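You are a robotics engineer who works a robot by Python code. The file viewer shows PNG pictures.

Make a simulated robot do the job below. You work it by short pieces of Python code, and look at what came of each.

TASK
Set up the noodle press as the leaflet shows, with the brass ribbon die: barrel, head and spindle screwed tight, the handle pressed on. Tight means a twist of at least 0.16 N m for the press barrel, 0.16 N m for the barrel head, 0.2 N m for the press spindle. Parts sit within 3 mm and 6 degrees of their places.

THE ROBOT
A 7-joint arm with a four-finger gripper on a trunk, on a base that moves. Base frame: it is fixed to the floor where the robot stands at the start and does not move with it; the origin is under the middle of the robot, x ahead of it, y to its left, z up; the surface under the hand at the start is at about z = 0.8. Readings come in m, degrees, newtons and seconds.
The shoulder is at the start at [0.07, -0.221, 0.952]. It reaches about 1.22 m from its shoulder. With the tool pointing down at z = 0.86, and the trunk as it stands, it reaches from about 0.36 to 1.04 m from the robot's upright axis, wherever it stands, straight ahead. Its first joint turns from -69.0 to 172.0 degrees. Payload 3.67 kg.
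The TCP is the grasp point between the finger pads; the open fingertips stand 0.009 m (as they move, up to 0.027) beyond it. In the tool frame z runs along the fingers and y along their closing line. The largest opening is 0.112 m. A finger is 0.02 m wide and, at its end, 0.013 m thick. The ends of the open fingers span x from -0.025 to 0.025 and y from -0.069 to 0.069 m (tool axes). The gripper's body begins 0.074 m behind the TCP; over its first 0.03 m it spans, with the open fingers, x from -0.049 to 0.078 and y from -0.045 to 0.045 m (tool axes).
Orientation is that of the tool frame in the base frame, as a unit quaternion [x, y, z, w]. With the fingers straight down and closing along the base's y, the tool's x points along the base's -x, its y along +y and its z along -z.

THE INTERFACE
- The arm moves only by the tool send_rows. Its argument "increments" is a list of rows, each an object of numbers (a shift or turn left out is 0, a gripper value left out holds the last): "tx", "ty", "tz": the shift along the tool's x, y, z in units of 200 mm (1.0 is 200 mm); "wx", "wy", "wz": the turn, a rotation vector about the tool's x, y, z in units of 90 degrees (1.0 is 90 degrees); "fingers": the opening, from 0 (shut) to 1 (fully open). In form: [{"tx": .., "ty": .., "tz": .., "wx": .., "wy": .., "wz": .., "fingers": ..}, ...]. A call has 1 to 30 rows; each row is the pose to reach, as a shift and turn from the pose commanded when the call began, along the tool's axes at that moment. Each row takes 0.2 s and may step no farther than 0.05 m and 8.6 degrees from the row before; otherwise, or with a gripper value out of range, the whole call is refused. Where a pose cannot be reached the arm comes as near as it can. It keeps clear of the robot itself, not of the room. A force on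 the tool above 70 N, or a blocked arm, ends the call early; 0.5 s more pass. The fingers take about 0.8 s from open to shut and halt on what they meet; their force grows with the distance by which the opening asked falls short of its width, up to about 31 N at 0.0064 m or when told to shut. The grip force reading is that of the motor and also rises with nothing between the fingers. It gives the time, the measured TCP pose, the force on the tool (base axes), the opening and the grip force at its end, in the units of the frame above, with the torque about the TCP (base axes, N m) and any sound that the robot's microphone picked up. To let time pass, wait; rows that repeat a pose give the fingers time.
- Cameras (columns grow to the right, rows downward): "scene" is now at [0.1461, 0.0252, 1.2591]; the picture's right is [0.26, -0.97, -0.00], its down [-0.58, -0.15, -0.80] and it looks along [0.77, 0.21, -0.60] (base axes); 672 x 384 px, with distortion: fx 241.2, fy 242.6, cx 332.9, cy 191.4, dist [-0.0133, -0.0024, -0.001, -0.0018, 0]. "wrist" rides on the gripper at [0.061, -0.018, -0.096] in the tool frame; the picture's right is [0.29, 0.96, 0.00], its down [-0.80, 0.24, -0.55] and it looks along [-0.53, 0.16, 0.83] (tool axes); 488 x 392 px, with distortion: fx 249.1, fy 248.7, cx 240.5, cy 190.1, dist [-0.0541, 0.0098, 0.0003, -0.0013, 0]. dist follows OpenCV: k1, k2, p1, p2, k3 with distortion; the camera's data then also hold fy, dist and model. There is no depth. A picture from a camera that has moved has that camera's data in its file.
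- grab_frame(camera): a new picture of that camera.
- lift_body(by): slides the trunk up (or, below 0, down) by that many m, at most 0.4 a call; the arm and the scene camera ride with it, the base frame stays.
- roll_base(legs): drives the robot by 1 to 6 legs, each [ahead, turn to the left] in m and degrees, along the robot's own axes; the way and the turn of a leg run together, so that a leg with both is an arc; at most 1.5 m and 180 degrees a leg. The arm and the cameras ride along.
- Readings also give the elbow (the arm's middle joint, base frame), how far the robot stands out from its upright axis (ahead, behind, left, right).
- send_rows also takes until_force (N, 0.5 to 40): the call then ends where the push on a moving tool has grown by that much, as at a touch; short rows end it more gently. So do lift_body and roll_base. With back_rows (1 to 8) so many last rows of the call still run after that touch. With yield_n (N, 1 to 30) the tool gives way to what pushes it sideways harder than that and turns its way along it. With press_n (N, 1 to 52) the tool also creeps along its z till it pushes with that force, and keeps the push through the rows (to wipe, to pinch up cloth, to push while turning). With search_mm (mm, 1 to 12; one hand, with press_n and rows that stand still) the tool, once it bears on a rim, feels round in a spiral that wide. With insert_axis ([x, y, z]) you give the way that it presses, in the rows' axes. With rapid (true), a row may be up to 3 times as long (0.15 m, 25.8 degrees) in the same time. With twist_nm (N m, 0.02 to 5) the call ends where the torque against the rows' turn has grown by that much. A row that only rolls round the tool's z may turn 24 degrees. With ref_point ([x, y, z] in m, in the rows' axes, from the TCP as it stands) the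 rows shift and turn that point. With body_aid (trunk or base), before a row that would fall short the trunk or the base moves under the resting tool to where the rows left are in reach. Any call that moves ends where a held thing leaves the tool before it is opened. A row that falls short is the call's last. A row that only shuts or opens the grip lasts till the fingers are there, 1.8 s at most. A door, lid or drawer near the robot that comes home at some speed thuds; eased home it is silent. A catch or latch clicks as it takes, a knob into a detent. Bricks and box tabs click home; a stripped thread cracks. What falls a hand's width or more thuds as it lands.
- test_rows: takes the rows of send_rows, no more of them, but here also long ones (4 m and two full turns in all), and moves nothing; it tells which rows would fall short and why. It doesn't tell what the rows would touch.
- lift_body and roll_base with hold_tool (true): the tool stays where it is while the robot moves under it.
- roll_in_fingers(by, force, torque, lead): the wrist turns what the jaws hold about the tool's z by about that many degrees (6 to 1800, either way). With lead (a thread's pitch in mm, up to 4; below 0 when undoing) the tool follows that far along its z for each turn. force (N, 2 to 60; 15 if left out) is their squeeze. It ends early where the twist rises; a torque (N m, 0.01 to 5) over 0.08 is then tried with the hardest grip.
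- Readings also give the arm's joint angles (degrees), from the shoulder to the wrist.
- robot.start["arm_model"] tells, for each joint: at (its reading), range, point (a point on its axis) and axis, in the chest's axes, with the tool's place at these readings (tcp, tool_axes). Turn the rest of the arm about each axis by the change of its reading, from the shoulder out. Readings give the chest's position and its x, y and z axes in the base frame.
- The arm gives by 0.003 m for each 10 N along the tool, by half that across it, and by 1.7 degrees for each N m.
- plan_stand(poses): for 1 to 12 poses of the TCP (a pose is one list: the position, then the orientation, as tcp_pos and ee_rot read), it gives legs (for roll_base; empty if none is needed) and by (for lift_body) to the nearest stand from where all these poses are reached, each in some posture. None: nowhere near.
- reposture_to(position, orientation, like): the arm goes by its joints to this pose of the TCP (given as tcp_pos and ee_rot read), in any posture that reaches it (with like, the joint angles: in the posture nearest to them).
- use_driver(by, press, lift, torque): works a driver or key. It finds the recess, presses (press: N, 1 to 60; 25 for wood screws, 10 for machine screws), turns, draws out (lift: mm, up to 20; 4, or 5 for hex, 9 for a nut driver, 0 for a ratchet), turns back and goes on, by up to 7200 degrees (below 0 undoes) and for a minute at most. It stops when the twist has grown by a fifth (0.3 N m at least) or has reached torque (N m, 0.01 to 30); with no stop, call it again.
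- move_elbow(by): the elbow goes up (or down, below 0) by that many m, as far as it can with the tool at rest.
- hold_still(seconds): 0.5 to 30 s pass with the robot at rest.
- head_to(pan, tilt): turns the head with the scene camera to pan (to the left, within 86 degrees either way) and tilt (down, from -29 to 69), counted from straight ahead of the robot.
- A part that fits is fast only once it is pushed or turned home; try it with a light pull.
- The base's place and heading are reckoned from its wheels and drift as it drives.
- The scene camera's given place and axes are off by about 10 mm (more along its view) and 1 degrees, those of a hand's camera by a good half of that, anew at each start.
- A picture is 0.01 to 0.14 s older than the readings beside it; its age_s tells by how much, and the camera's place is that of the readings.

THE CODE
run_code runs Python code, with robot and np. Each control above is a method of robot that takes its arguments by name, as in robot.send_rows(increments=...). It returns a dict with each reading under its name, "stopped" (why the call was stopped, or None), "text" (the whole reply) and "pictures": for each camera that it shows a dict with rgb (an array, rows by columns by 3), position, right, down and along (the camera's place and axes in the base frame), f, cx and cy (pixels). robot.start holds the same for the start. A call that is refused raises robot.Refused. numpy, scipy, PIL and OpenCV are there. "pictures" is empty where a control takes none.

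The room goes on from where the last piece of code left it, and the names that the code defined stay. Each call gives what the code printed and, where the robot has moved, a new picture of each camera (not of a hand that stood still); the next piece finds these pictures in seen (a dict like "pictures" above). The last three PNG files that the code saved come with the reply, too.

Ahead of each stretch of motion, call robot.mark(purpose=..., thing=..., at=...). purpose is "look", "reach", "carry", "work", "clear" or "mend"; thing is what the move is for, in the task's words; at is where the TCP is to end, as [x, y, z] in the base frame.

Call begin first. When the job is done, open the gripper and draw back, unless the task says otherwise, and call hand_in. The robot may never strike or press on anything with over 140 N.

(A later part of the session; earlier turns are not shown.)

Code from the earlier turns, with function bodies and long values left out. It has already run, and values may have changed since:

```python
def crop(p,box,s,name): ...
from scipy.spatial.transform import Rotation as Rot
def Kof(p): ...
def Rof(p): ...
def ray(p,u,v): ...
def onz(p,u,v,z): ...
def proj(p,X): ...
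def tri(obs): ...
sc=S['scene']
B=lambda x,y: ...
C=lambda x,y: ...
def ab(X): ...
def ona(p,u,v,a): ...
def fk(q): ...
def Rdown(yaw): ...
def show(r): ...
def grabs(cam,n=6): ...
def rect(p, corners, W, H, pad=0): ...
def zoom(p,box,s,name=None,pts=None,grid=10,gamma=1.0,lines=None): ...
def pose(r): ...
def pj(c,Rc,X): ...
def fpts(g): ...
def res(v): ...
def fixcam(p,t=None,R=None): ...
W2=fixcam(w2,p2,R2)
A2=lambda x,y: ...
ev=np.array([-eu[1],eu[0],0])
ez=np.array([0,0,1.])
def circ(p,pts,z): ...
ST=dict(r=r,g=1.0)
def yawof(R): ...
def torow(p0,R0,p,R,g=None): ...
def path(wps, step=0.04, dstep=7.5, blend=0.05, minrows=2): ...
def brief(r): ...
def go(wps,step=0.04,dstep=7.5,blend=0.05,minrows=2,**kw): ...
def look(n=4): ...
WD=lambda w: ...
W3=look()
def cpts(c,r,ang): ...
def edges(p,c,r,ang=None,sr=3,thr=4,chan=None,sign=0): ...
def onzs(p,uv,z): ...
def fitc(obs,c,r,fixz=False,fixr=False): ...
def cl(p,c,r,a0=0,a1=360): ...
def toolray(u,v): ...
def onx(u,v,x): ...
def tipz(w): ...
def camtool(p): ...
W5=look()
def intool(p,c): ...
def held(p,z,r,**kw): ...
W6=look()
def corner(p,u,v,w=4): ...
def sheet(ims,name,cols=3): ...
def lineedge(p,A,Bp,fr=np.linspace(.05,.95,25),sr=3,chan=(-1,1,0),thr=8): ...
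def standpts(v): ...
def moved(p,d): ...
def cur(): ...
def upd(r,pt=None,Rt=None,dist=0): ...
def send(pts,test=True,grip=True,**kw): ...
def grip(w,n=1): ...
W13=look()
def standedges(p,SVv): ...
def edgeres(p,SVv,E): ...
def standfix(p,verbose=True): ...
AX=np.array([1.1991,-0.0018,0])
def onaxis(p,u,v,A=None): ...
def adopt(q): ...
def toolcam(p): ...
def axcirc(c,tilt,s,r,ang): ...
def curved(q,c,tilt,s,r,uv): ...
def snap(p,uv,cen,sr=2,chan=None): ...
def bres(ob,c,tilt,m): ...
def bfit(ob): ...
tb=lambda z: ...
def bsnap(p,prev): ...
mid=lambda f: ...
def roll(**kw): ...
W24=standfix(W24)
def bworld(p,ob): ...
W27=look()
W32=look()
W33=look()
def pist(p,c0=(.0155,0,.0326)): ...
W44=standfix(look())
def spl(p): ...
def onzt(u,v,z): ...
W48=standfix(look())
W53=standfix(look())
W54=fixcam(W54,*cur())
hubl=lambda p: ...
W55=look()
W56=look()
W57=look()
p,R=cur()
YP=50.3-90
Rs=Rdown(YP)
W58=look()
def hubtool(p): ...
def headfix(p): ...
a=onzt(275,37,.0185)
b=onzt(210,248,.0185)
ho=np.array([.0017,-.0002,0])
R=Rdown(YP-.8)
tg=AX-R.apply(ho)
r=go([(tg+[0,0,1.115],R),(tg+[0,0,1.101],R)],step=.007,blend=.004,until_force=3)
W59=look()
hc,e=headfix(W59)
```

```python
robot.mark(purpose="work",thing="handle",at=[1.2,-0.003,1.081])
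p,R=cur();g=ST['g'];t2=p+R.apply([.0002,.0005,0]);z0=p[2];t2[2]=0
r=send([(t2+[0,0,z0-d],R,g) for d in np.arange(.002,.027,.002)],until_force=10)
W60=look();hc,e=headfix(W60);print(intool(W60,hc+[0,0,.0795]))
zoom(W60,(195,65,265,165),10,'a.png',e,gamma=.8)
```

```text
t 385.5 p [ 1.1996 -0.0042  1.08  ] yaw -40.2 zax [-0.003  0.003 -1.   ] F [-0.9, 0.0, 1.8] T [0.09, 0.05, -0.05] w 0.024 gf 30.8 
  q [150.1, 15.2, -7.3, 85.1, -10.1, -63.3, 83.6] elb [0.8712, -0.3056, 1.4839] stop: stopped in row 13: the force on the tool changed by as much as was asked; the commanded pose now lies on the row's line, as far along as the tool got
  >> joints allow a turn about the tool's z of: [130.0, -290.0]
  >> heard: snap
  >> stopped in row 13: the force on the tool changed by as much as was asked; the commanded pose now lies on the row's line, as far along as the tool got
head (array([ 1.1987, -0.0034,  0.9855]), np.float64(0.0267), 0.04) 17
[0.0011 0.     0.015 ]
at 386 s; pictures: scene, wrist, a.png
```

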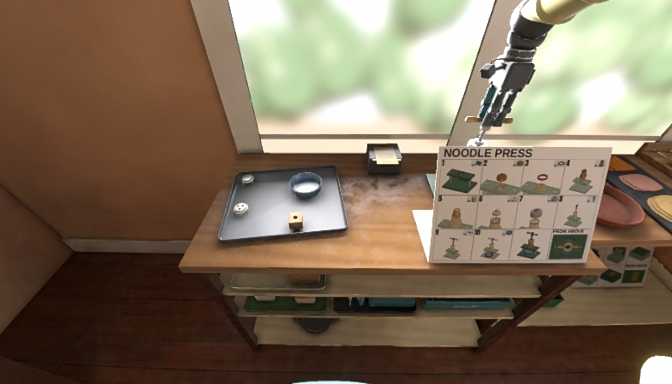

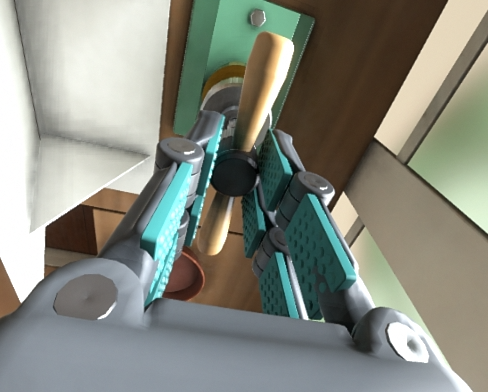

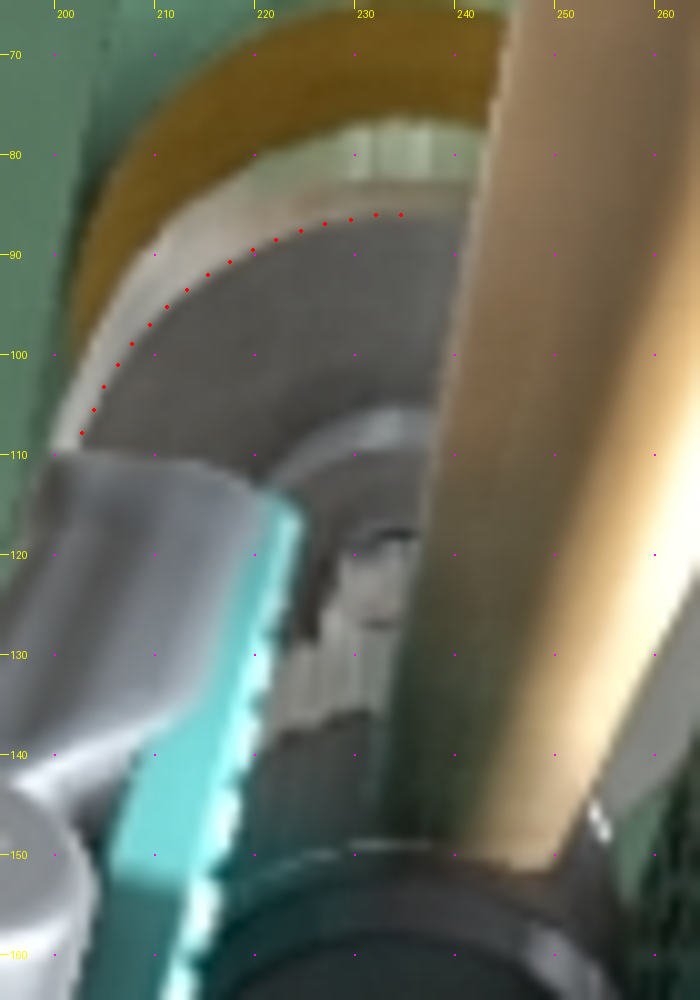

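```python
zoom(W53,(120,0,488,330),4,'a.png',grid=20)
zoom(W58,(0,0,330,300),4,'b.png',grid=20)
zoom(W44,(0,0,350,320),4,'c.png',grid=20)
```

```text
at 386 s; pictures: a.png, b.png, c.png
```

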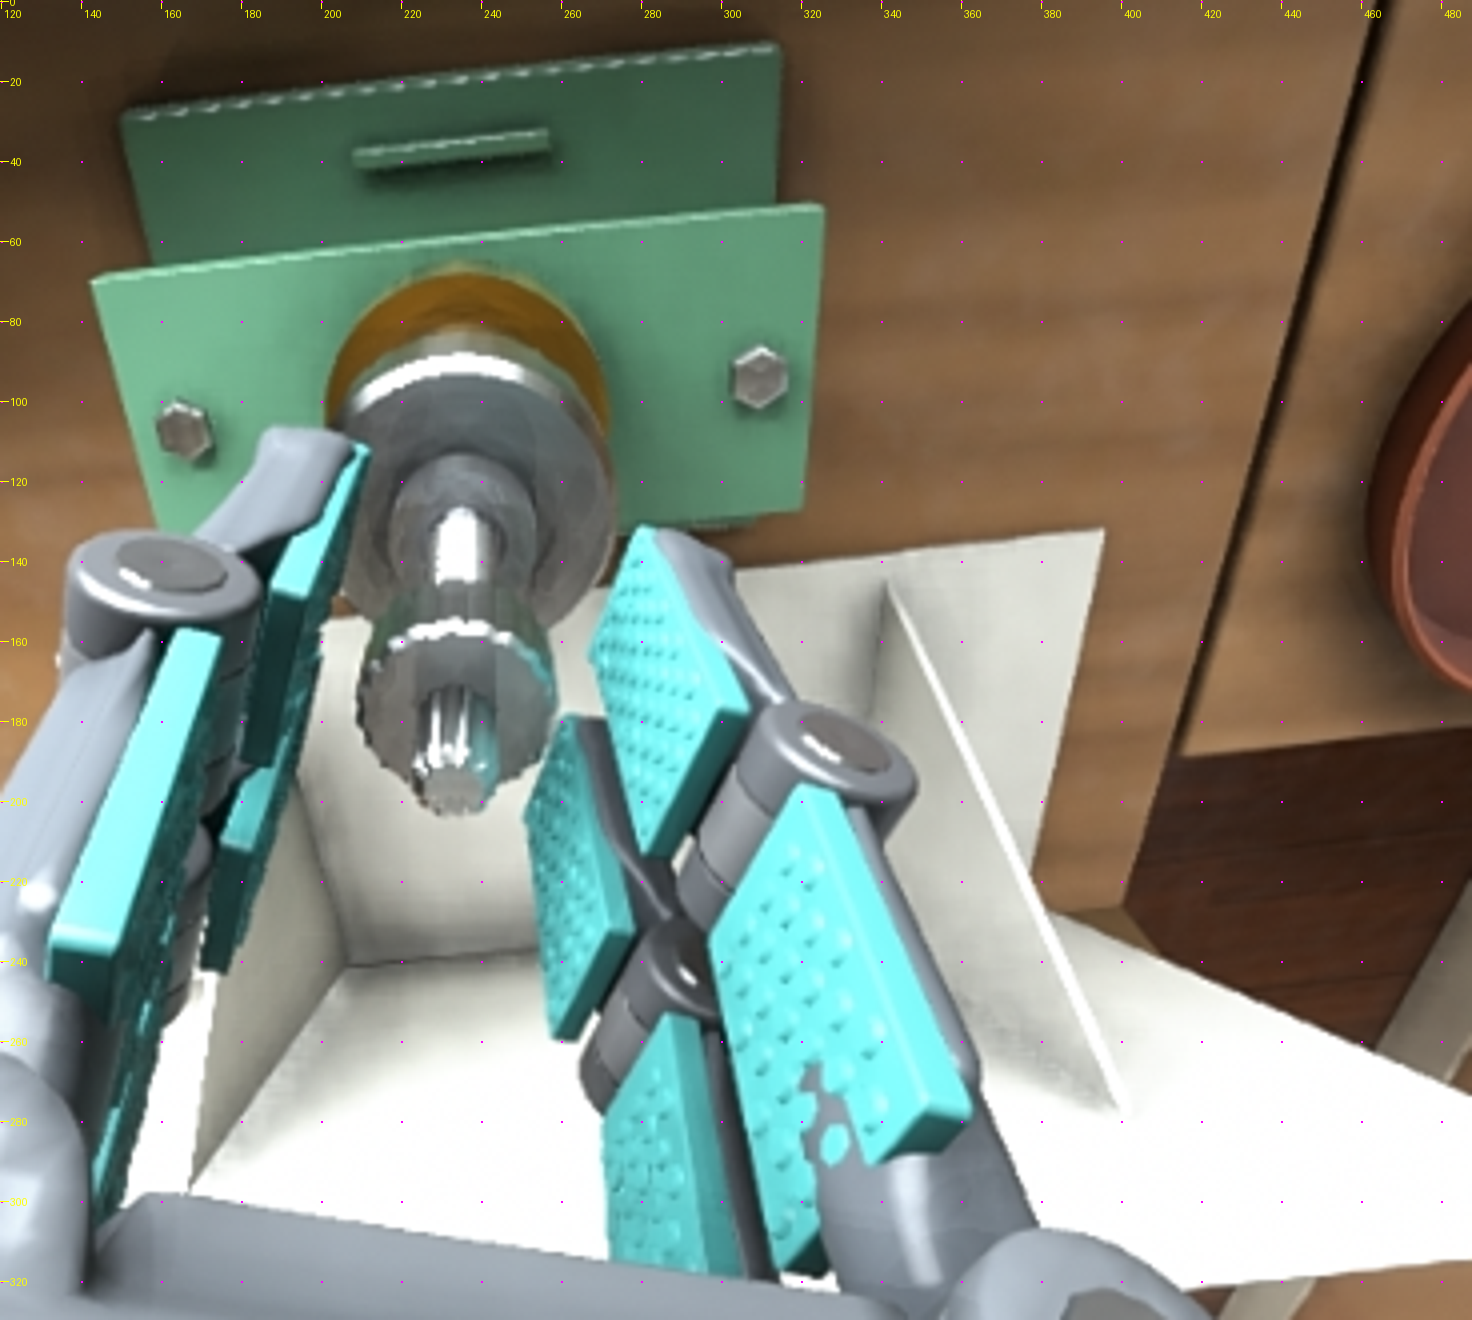

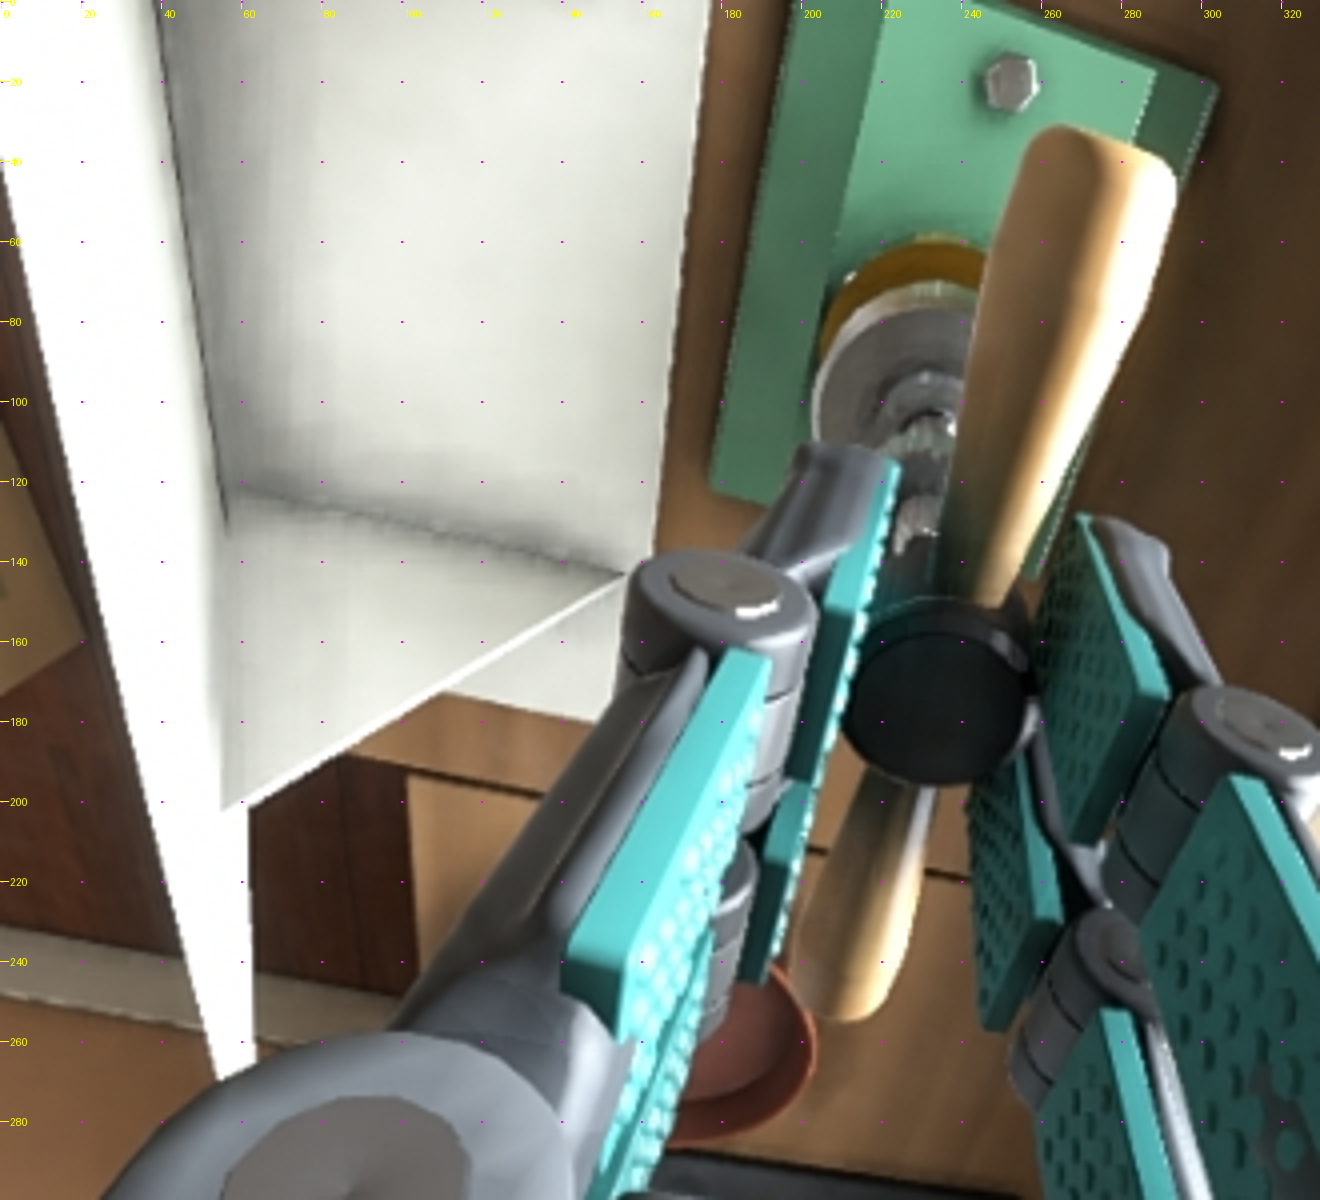

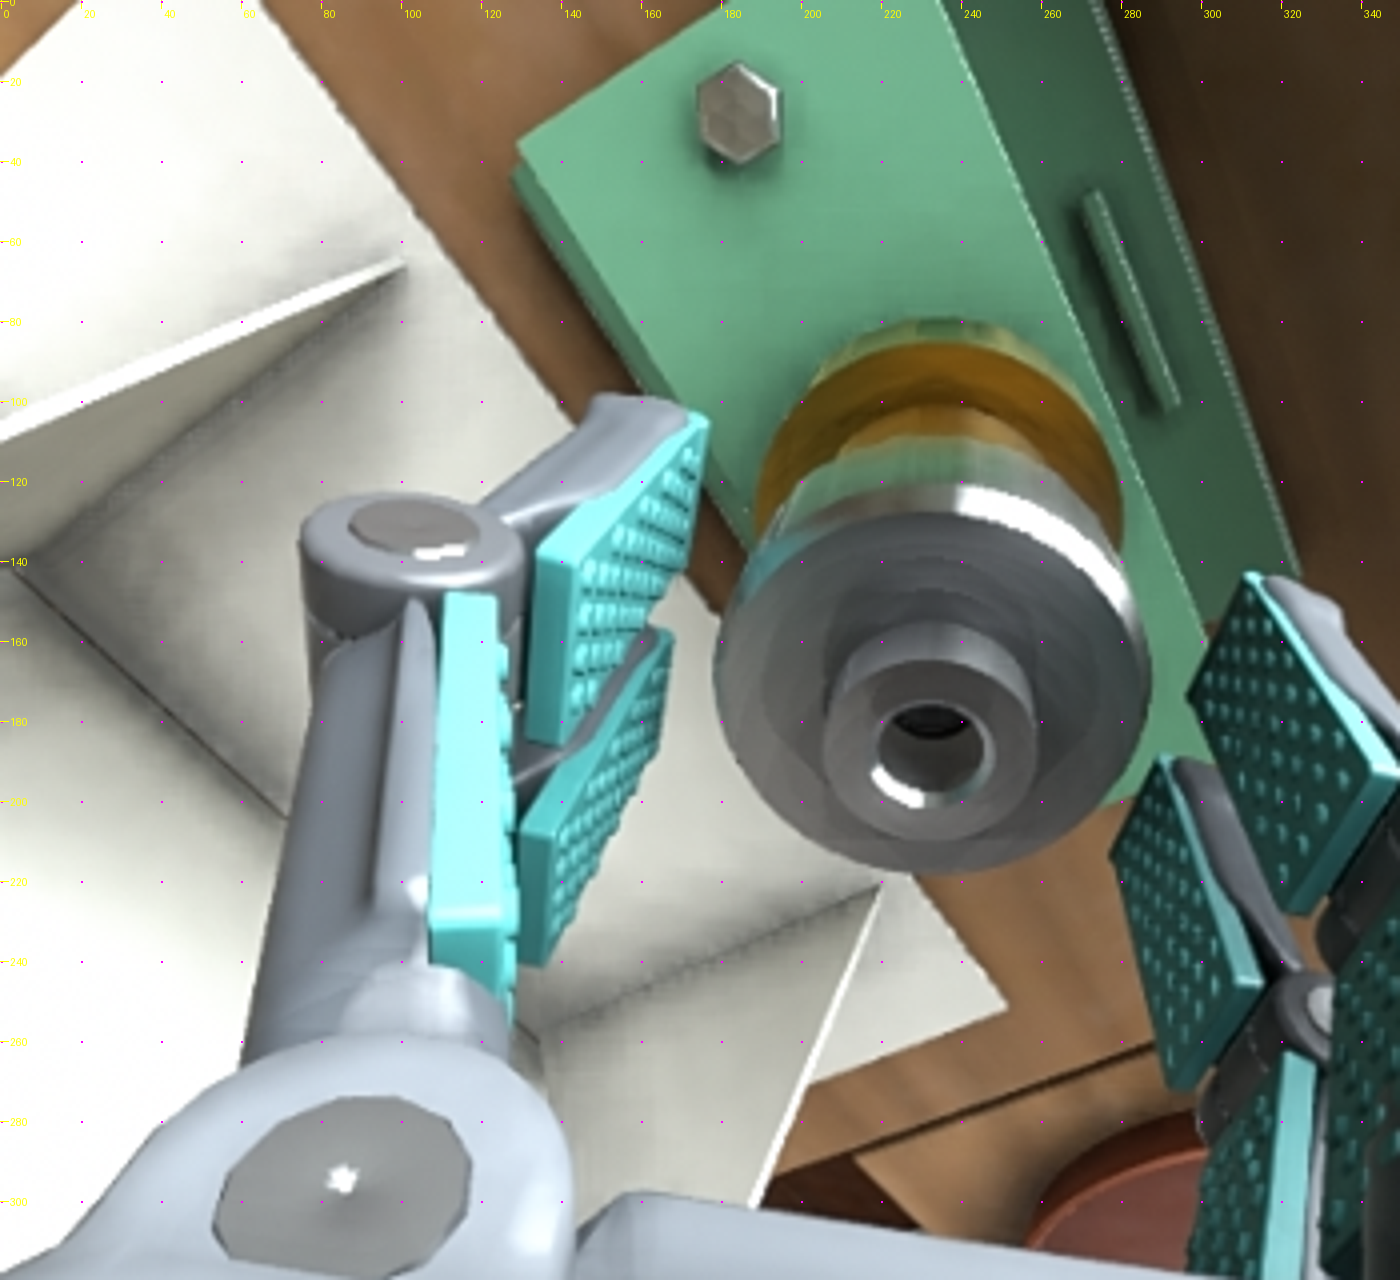

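```python
YSt=50.32;su=np.array([np.cos(np.radians(YSt)),np.sin(np.radians(YSt)),0]);sv=np.array([-su[1],su[0],0])
def uv_(X): return np.array([(X-AX)@su,(X-AX)@sv,X[2]])
def UV(u,v,z): return AX+u*su+v*sv+z*ez
def T(n,obs): X,e=tri(obs);print(n,uv_(X),e)
T('brace R foot',[(W53,341,144),(W58,156,143.3),(W44,220,221)])
T('brace R top',[(W53,401,277),(W58,55,201.5)])
print('brace L foot',uv_(onz(W44,101,65,.803)),uv_(onz(W13,377.5,16,.803)))
T('foot corner R',[(W53,395.5,131.5),(W44,251.5,251)])
print('foot corner L',uv_(onz(W6,457,50,.802)))
print('leaf top edge',[uv_(onz(W53,*q,1.065)) for q in[(420,322),(487,315)]],[uv_(onz(W58,*q,1.065)) for q in[(1,42),(54,268)]])
T('fence L',[(W53,208,38),(W44,272.5,47.5),(W24,223.5,33)])
T('fence R',[(W53,256.5,33.3),(W44,293.5,100.5),(W24,286.5,55.5)])
T('base far R',[(W53,314.5,12),(W24,360.3,62),(W44,325,143)])
T('base far L',[(W53,150,29.5),(W58,304,21)])
T('base near R',[(W58,177,121),(W53,308,130.5)])
for uvp,x in[((86,296),.026),((408,340),.026),((195,151),.026),((303,181),.026)]: print('joint',onx(*uvp,x))
print('base pivot outline',[onx(*q,.026) for q in[(30,290),(100,258),(143,305),(15,313),(440,350),(385,307)]])
print('link outline',[onx(*q,.02) for q in[(169,156),(130,215),(100,258),(325,188),(350,245),(378,305)]])
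bw=np.array([.7727,.3250,.835])
o=[(p,edges(p,bw,.056,chan=[0,1,2],sign=-1,sr=5,thr=25)) for p in(W2,W3,W55,W32,W33,W27)]
f=fitc(o,bw,.056);print('bowl rim',f);bowl=f[0];RBo=f[1]
sheet([zoom(p,b,4,pts=e,lines=[cl(p,bowl,RBo),cl(p,np.r_[bowl[:2],.803],.045)]) for (p,e),b in[(o[2],(0,50,150,230)),(o[4],(325,130,488,310)),(o[5],(0,140,160,300))]],'a.png')
zoom(W24,(200,0,370,110),8,'b.png',gamma=.7)
zoom(sc,(270,155,320,195),20,'c.png')
```

```text
brace R foot [-0.1072 -0.1549  0.7986] [0.0014, 0.0004, 0.0016]
brace R top [-0.1706 -0.1596  0.9985] [0.0016, 0.0016]
brace L foot [-0.1134  0.0968  0.803 ] [-0.1142  0.0947  0.803 ]
foot corner R [-0.0938 -0.2402  0.796 ] [0.0013, 0.0013]
foot corner L [-0.1076  0.1821  0.802 ]
leaf top edge [array([-0.1354, -0.1316,  1.065 ]), array([-0.1336, -0.1841,  1.065 ])] [array([-0.1423,  0.021 ,  1.065 ]), array([-0.1365, -0.1838,  1.065 ])]
fence L [0.0551 0.029  0.8196] [0.0011, 0.0002, 0.0012]
fence R [ 0.0553 -0.0286  0.8187] [0.0006, 0.0004, 0.0009]
base far R [ 0.0724 -0.0983  0.8087] [0.0003, 0.0011, 0.0013]
base far L [0.072  0.0961 0.8174] [0.0003, 0.0003]
base near R [-0.0744 -0.098   0.8102] [0.0002, 0.0002]
joint [ 0.026  -0.0283 -0.0754]
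joint [ 0.026   0.0287 -0.0752]
joint [ 0.026  -0.0197 -0.0212]
joint [ 0.026   0.0188 -0.0227]
base pivot outline [array([ 0.026 , -0.0358, -0.076 ]), array([ 0.026 , -0.0293, -0.0685]), array([ 0.026 , -0.02  , -0.0754]), array([ 0.026 , -0.0355, -0.0794]), array([ 0.026 ,  0.0356, -0.0764]), array([ 0.026 ,  0.0271, -0.0686])]
link outline [array([ 0.02  , -0.0282, -0.0181]), array([ 0.02  , -0.0302, -0.0506]), array([ 0.02  , -0.0313, -0.0641]), array([ 0.02  ,  0.0341, -0.0121]), array([ 0.02  ,  0.0324, -0.0442]), array([ 0.02  ,  0.032 , -0.0639])]
bowl rim (array([0.7723, 0.325 , 0.8351]), np.float64(0.05554680542593225), 0.65)
at 386 s; pictures: a.png, b.png, c.png
```

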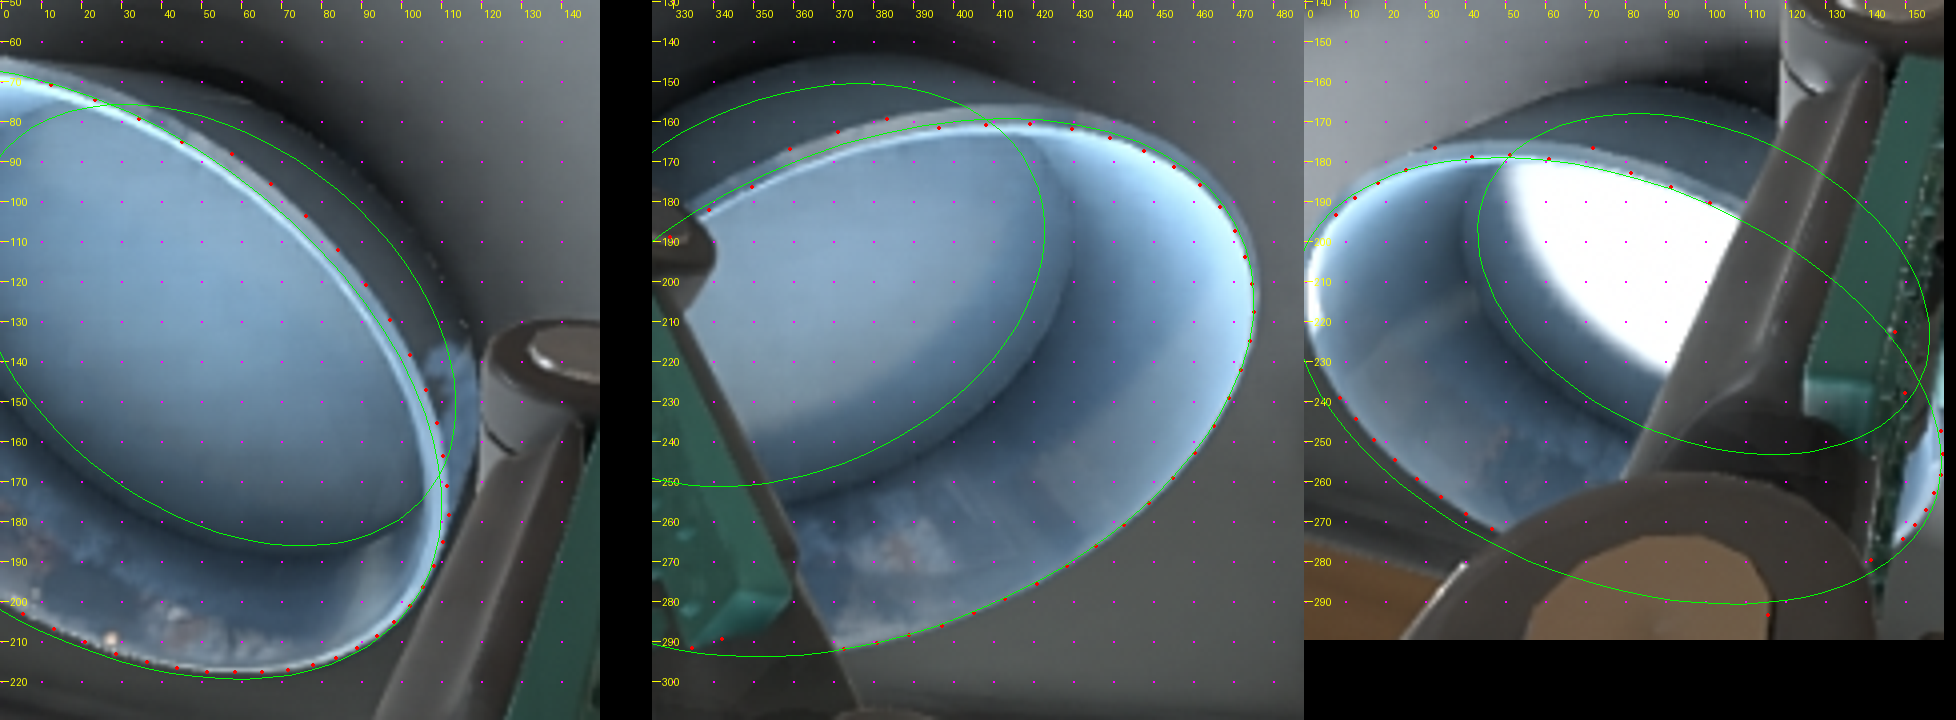

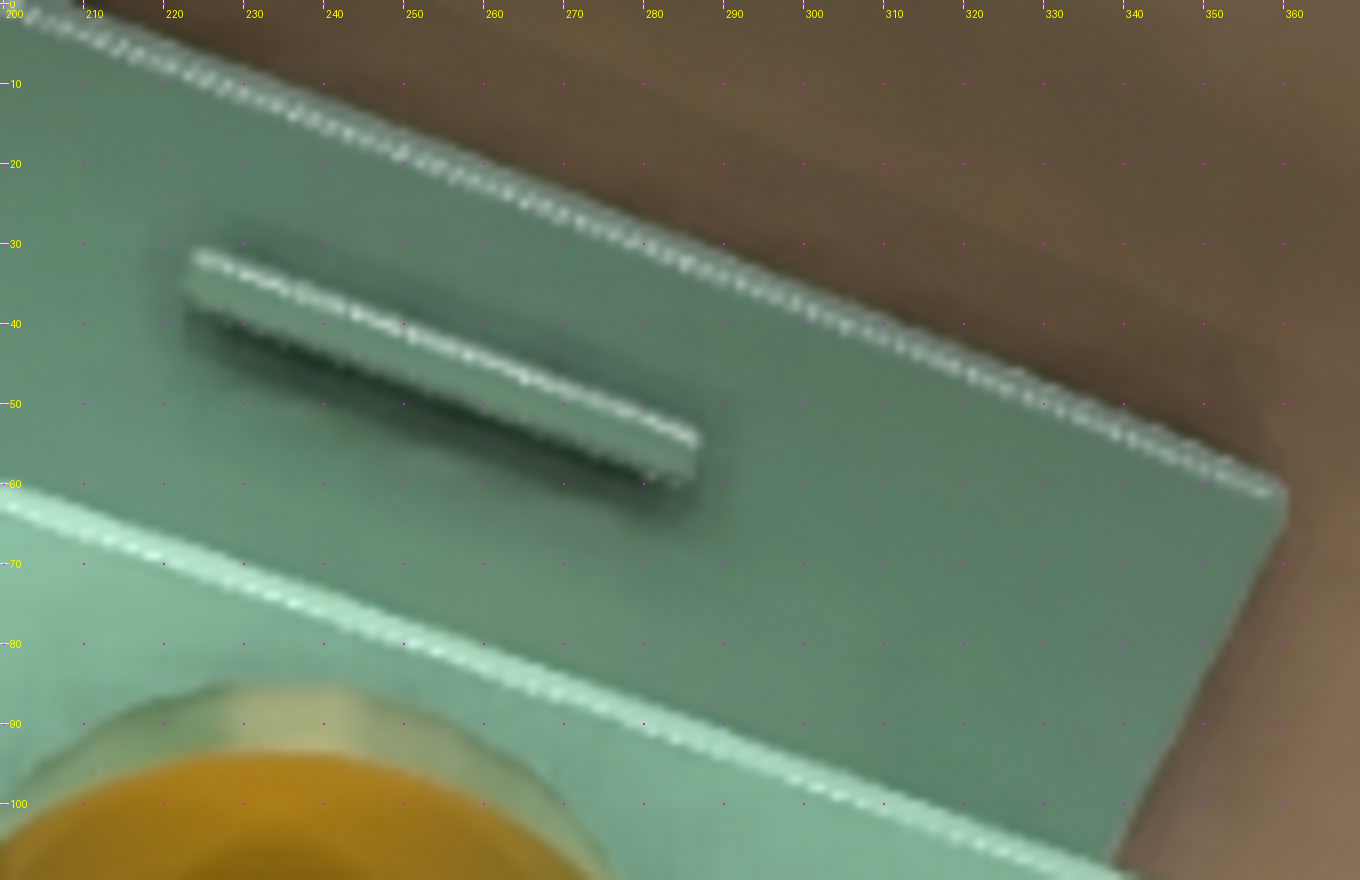

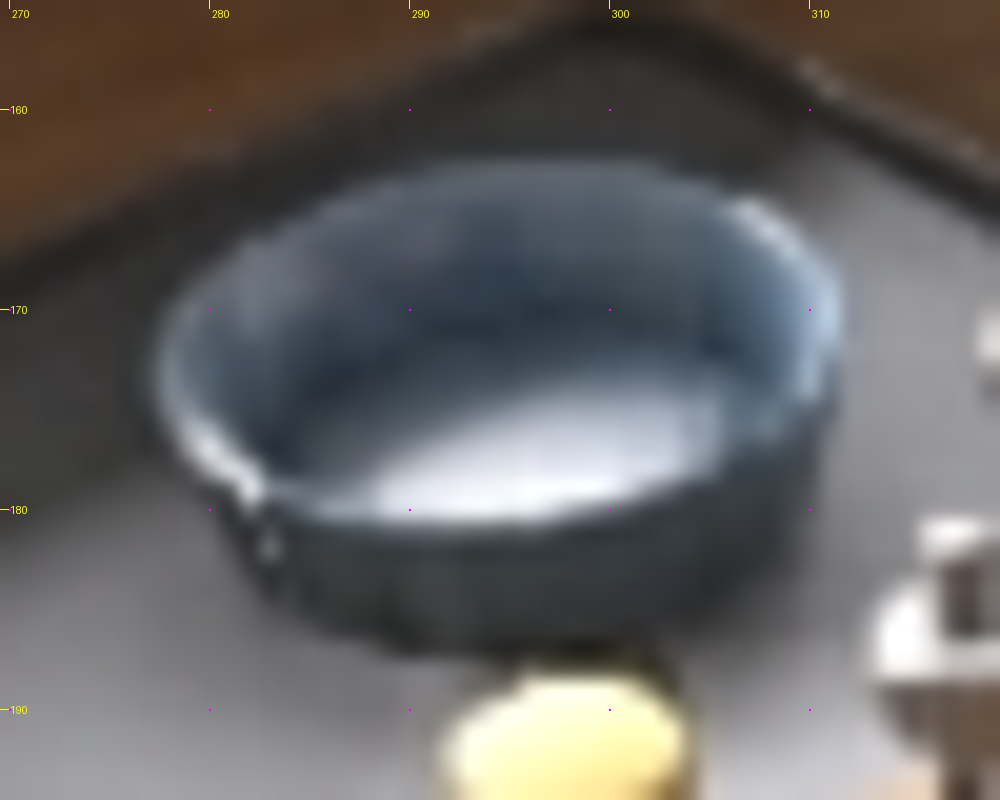

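```python
zoom(W58,(290,0,488,330),4,'a.png',grid=20)
zoom(W48,(0,100,488,300),3,'b.png',grid=20)
zoom(W54,(180,0,488,330),4,'c.png',grid=20)
for p,uvs in[(W33,[(370,144),(345,148),(395,146)]),(W27,[(88,161),(60,164),(110,163)]),(W55,[(70,76),(95,99)])]:
    print('outer bottom r',[np.linalg.norm(onz(p,*q,.803)[:2]-bowl[:2]).round(4) for q in uvs])
for p,uvs in[(W33,[(429,190),(410,232),(375,251)]),(W27,[(39,195),(60,240)]),(W55,[(75,190),(30,177)])]:
    print('inner floor r',[np.linalg.norm(onz(p,*q,.806)[:2]-bowl[:2]).round(4) for q in uvs])
for p,uvs in[(W33,[(415,156),(476.5,203),(440,263),(380,290),(380,160)]),(W27,[(50,175),(10,244),(90,182)]),(W55,[(111.5,178),(58,218),(50,83),(20,208)])]:
    print('rim outer r',[np.linalg.norm(onz(p,*q,.835)[:2]-bowl[:2]).round(4) for q in uvs])
print('fence top',[uv_(onz(W24,*q,.819)) for q in[(255,42),(253,48.5),(223.5,31),(222.3,37.5)]])
print('table back',[uv_(onz(W48,*q,.8)) for q in[(20,155),(120,181),(400,247)]])
```

```text
outer bottom r [np.float64(0.0496), np.float64(0.0509), np.float64(0.0493)]
outer bottom r [np.float64(0.0511), np.float64(0.0507), np.float64(0.0537)]
outer bottom r [np.float64(0.0525), np.float64(0.05)]
inner floor r [np.float64(0.0474), np.float64(0.0508), np.float64(0.0488)]
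inner floor r [np.float64(0.0464), np.float64(0.0503)]
inner floor r [np.float64(0.0471), np.float64(0.0478)]
rim outer r [np.float64(0.0573), np.float64(0.0564), np.float64(0.0561), np.float64(0.055), np.float64(0.0575)]
rim outer r [np.float64(0.0583), np.float64(0.0538), np.float64(0.0588)]
rim outer r [np.float64(0.0565), np.float64(0.0541), np.float64(0.0581), np.float64(0.0516)]
fence top [array([0.0557, 0.0013, 0.819 ]), array([0.0504, 0.0013, 0.819 ]), array([0.0553, 0.0294, 0.819 ]), array([0.0503, 0.029 , 0.819 ])]
table back [array([ 0.244 , -0.3211,  0.8   ]), array([ 0.2419, -0.1452,  0.8   ]), array([0.2195, 0.4814, 0.8   ])]
at 386 s; pictures: a.png, b.png, c.png
```

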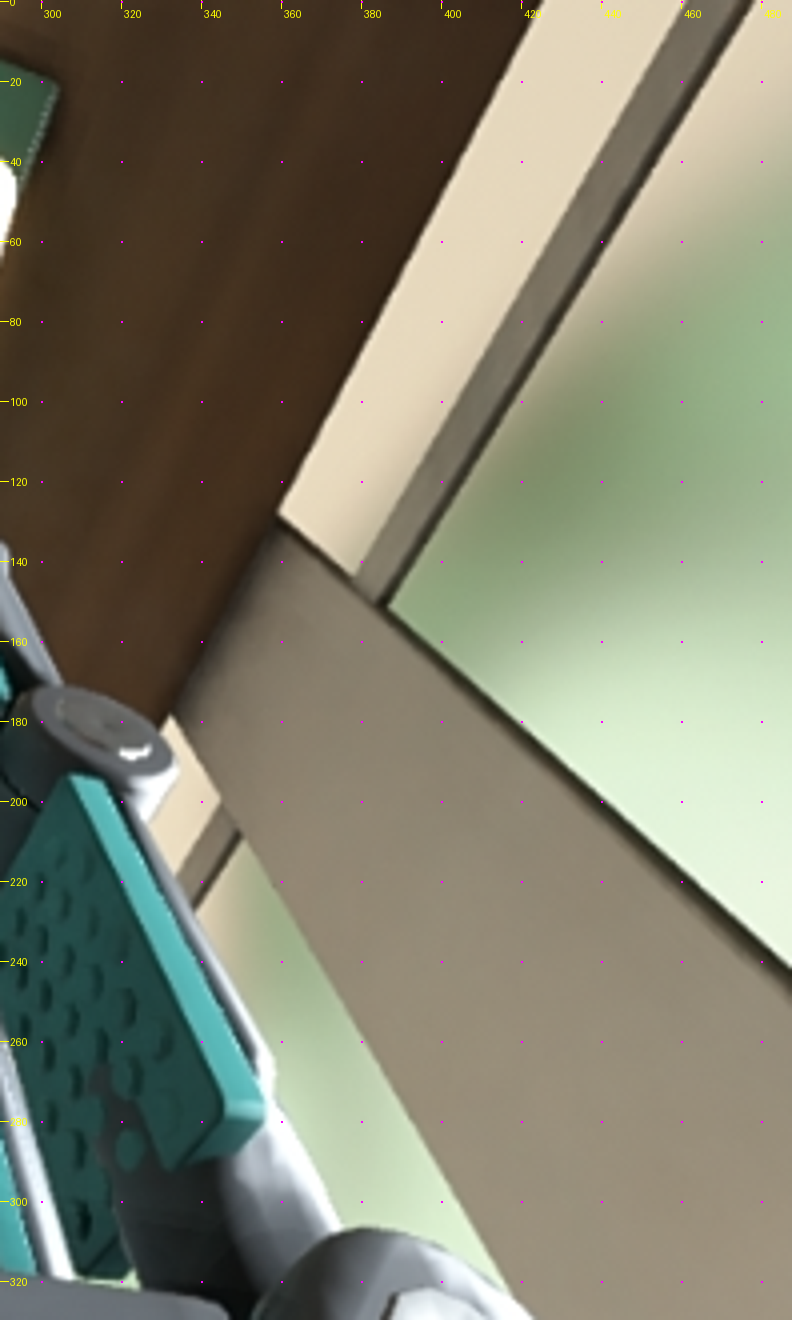

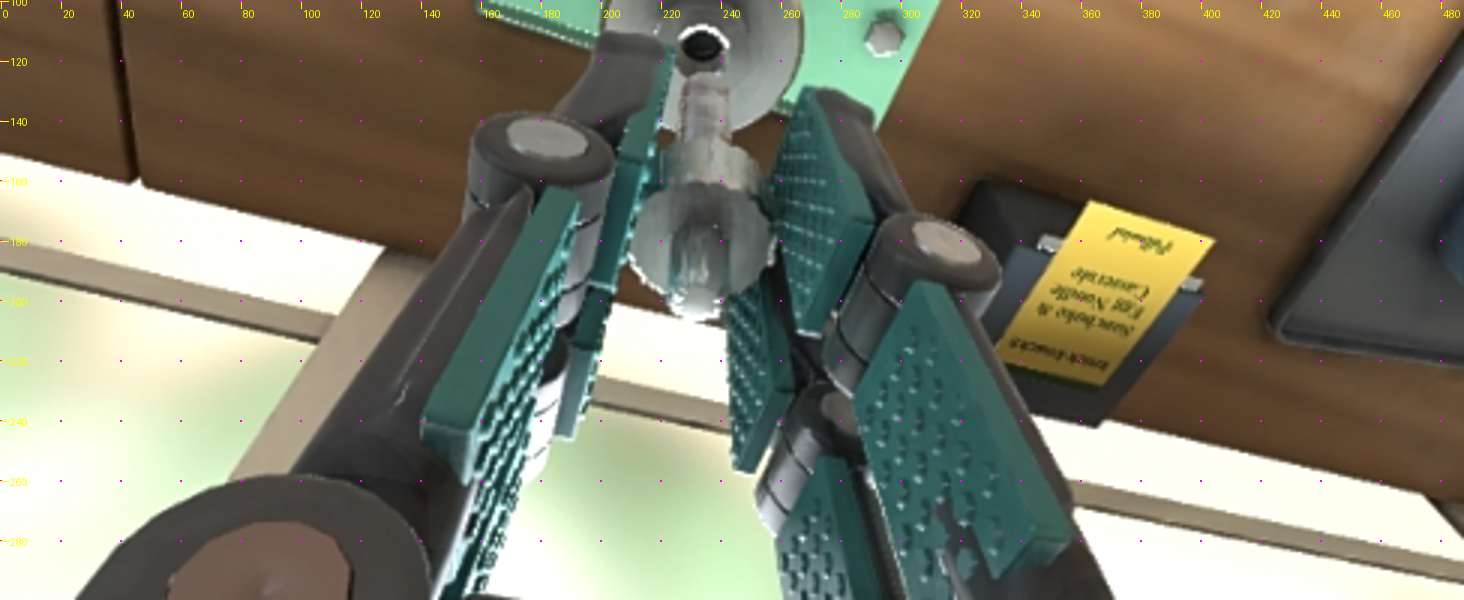

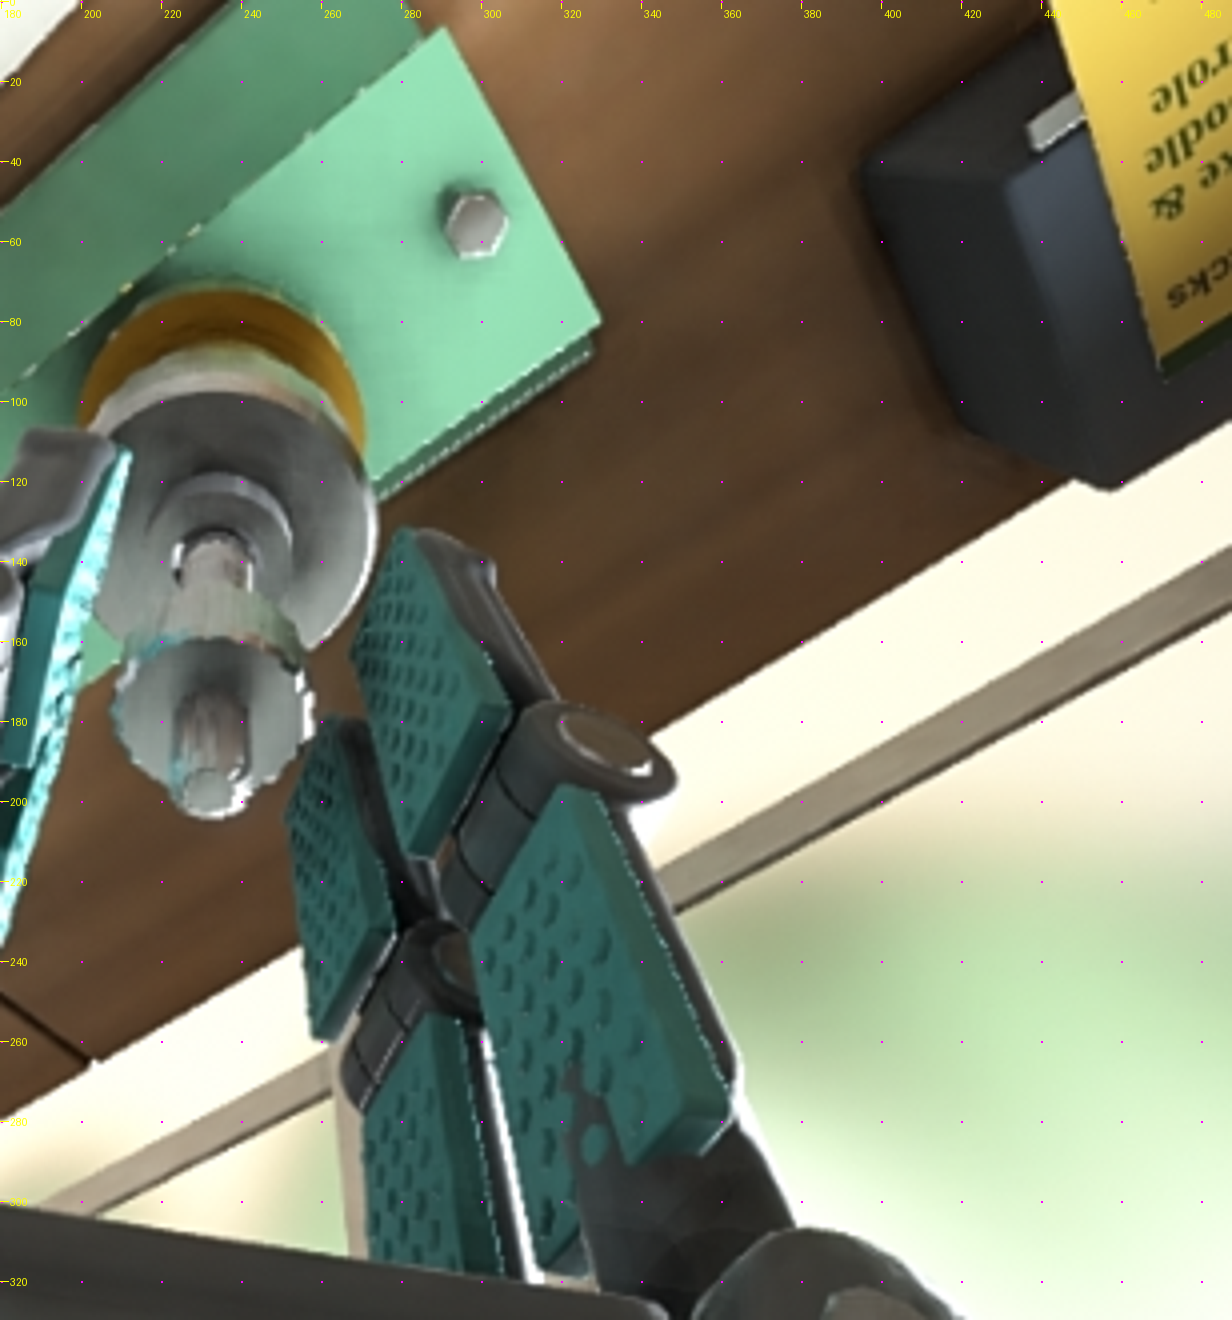

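```python
T('card near R',[(W48,362.7,166.7),(W5,380,165.5)]);T('card near L',[(W48,404.5,180),(W5,431,181.7)]);T('card far L',[(W48,367.3,228),(W5,381,240.5)])
print('box foot',uv_(onz(W54,395,42,.8)),uv_(onz(W54,420,106,.8)),'mullion',uv_(onz(W58,359,128,.8)),uv_(onz(W58,332,178,.8)))
print('knuckle',onx(181,147,.026),onx(155,157,.025),'link',[onx(*q,.024) for q in[(153,176),(127,215),(100,255)]])
AL=13.
def Rrim(psi,al):
    rr=np.array([np.cos(np.radians(psi)),np.sin(np.radians(psi)),0]);a=np.radians(al)
    y=rr*np.cos(a)-ez*np.sin(a);z=-(ez*np.cos(a)+rr*np.sin(a));return Rot.from_matrix(np.c_[np.cross(y,z),y,z]),rr
def gripof(Bc,psi,tau=0,rg=.052,zr=.0135):
    # Bc: centre of the bowl's underside when level; tau tips it about the bottom edge below the grip
    R,rr=Rrim(psi,AL+tau);t=np.radians(tau);E=Bc+.0497*rr;d=rg-.0497
    P=E+rr*(d*np.cos(t)+.032*np.sin(t))+ez*(.032*np.cos(t)-d*np.sin(t));return P-zr*R.apply([0,0,1]),R
def handpts(w):
    P=[];zt=tipz(w)-tipz(.014)
    for s in(-1,1):
        for x in(-.025,0,.025):
            k=np.array([x,s*(w/2+.0127),-.0215+zt]);b=np.array([x,s*.0285,-.0753])
            for f in np.linspace(0,1,8): P.append((k+f*(b-k),.0087 if f==0 else .0065,1))
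            for z in(.02,.005,-.01): P.append((np.array([x,s*(w/2+.0065),z+zt]),.0065,1))
    for x in(-.049,0,.04,.078):
        for y in(-.045,0,.045):
            for z in(-.074,-.1,-.13): P.append((np.array([x,y,z]),0,0))
    for z in(-.15,-.18,-.2215): P.append((np.array([0,0,z]),.048,0))
    return P
def dbox(q,lo,hi): return np.linalg.norm(np.maximum(np.maximum(np.array(lo)-q,q-np.array(hi)),0))
def dcyl(q,c,r,z0,z1): return np.hypot(max(np.hypot(q[0]-c[0],q[1]-c[1])-r,0),max(z0-q[2],q[2]-z1,0))
OBS=dict(plat=lambda q:dbox(q,[-.038,-.09,.883],[.038,.09,.894]),flange=lambda q:dcyl(q,(0,0),.034,.894,.919),barrel=lambda q:dcyl(q,(0,0),.029,.919,.995),handle=lambda q:dbox(q,[-.013,-.063,.99],[.013,.063,1.073]),window=lambda q:.232-q[0],box=lambda q:dbox(q,[.08,.2,.8],[.22,.35,.89]),fence=lambda q:dbox(q,[.0503,-.03,.8],[.056,.03,.819]),pillar=lambda q:dcyl(q,(0,.075),.009,.8,.89))
def clear(p,R,w):
    out={}
    for n,f in OBS.items(): out[n]=round(1000*min(f(uv_(p+R.apply(x)))-r for x,r,_ in handpts(w)))
    return out
for u,v,z,ph,ta,w in[(.108,.06,.92,70,0,.009),(.108,.04,.828,70,0,.009),(.08,.015,.828,50,0,.009),(.05,.003,.828,25,0,.009),(.025,0,.826,8,3,.009),(0,0,.823,0,6,.009),(-.002,0,.8095,0,6,.009),(-.002,0,.8095,0,6,.015),(-.002,0,.8095,0,0,.009)]:
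    p,R=gripof(UV(u,v,z),YSt+ph,ta);print(u,v,z,ph,ta,w,clear(p,R,w))
```

```text
card near R [0.0369 0.1992 0.8937] [0.0002, 0.0002]
card near L [0.0396 0.2873 0.8774] [0.0001, 0.0001]
card far L [0.1459 0.296  0.8729] [0.0002, 0.0002]
box foot [0.0781 0.1951 0.8   ] [0.1807 0.1976 0.8   ] mullion [ 0.2381 -0.0221  0.8   ] [ 0.2411 -0.1312  0.8   ]
knuckle [ 0.026  -0.0244 -0.0209] [ 0.025  -0.0304 -0.0296] link [array([ 0.024 , -0.0286, -0.0381]), array([ 0.024 , -0.0295, -0.055 ]), array([ 0.024 , -0.0302, -0.0664])]
0.108 0.06 0.92 70 0 0.009 {'plat': 76, 'flange': 108, 'barrel': 106, 'handle': 59, 'window': 34, 'box': 85, 'fence': 150, 'pillar': 104}
0.108 0.04 0.828 70 0 0.009 {'plat': 53, 'flange': 78, 'barrel': 74, 'handle': 49, 'window': 34, 'box': 52, 'fence': 73, 'pillar': 76}
0.08 0.015 0.828 50 0 0.009 {'plat': 42, 'flange': 67, 'barrel': 62, 'handle': 41, 'window': 32, 'box': 65, 'fence': 51, 'pillar': 72}
0.05 0.003 0.828 25 0 0.009 {'plat': 32, 'flange': 47, 'barrel': 48, 'handle': 44, 'window': 39, 'box': 90, 'fence': 38, 'pillar': 67}
0.025 0 0.826 8 3 0.009 {'plat': 21, 'flange': 29, 'barrel': 30, 'handle': 48, 'window': 42, 'box': 113, 'fence': 30, 'pillar': 61}
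0 0 0.823 0 6 0.009 {'plat': 4, 'flange': 8, 'barrel': 12, 'handle': 39, 'window': 52, 'box': 126, 'fence': 21, 'pillar': 50}
-0.002 0 0.8095 0 6 0.009 {'plat': 2, 'flange': 10, 'barrel': 10, 'handle': 44, 'window': 54, 'box': 123, 'fence': 8, 'pillar': 49}
-0.002 0 0.8095 0 6 0.015 {'plat': -1, 'flange': 8, 'barrel': 10, 'handle': 44, 'window': 54, 'box': 123, 'fence': 8, 'pillar': 47}
-0.002 0 0.8095 0 0 0.009 {'plat': -4, 'flange': 1, 'barrel': 0, 'handle': 25, 'window': 81, 'box': 125, 'fence': 8, 'pillar': 47}
at 386 s; pictures: none, as the robot has not moved
```

```python
robot.mark(purpose="clear",thing="handle",at=[1.2,-0.004,1.28])
r=grip(.04)
W61=look();zoom(W61,(170,20,310,270),4,'a.png',gamma=.7)
Rk=cur()[1]
r=robot.lift_body(by=0.2);upd(r,None,Rk);brief(r)
W62=look();zoom(W62,(150,0,330,180),6,'b.png',gamma=.8)
PS=YSt+70;B0=np.r_[bowl[:2],.803]
pg,Rg=gripof(B0,PS,0,zr=.015);ph=pg-.045*Rg.apply([0,0,1])
print(pg,ph,yawof(Rg))
p,R=cur()
wps=[(p+.15*ev-[0,0,.06],Rrim(YSt+20,4)[0],WD(.03)),(ph+[0,0,.09]-.04*ev,Rrim(PS-8,12)[0],WD(.03)),(ph,Rg,WD(.03))]
go(wps,step=.045,test='only')
```

```text
t 386.5 p [ 1.2011 -0.0045  1.079 ] yaw -40.3 zax [ 0.002 -0.001 -1.   ] F [-0.1, 0.3, 0.5] T [0.0, -0.02, 0.02] w 0.0396 gf 0.0 
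  q [150.1, 14.9, -7.4, 85.2, -10.3, -63.1, 83.7] elb [0.8692, -0.3066, 1.4861] stop: None
  >> mean force: [-1.22, 0.42, 0.63]
  >> joints allow a turn about the tool's z of: [130.0, -290.0]
t 389.5 p [ 1.2003 -0.0051  1.2786] yaw -40.3 zax [ 0.002 -0.001 -1.   ] F [1.3, 0.2, 0.1] T [0.01, 0.01, 0.01] w 0.0396 gf 0.2 
  q [150.2, 15.0, -7.4, 85.2, -10.4, -63.2, 83.8] elb [0.8697, -0.3046, 1.6846] stop: None
[0.7444 0.3728 0.8496] [0.7392 0.3815 0.8935] 30.319999999999997
18 every row is in reach
at 389 s; pictures: scene, wrist, a.png, b.png
```

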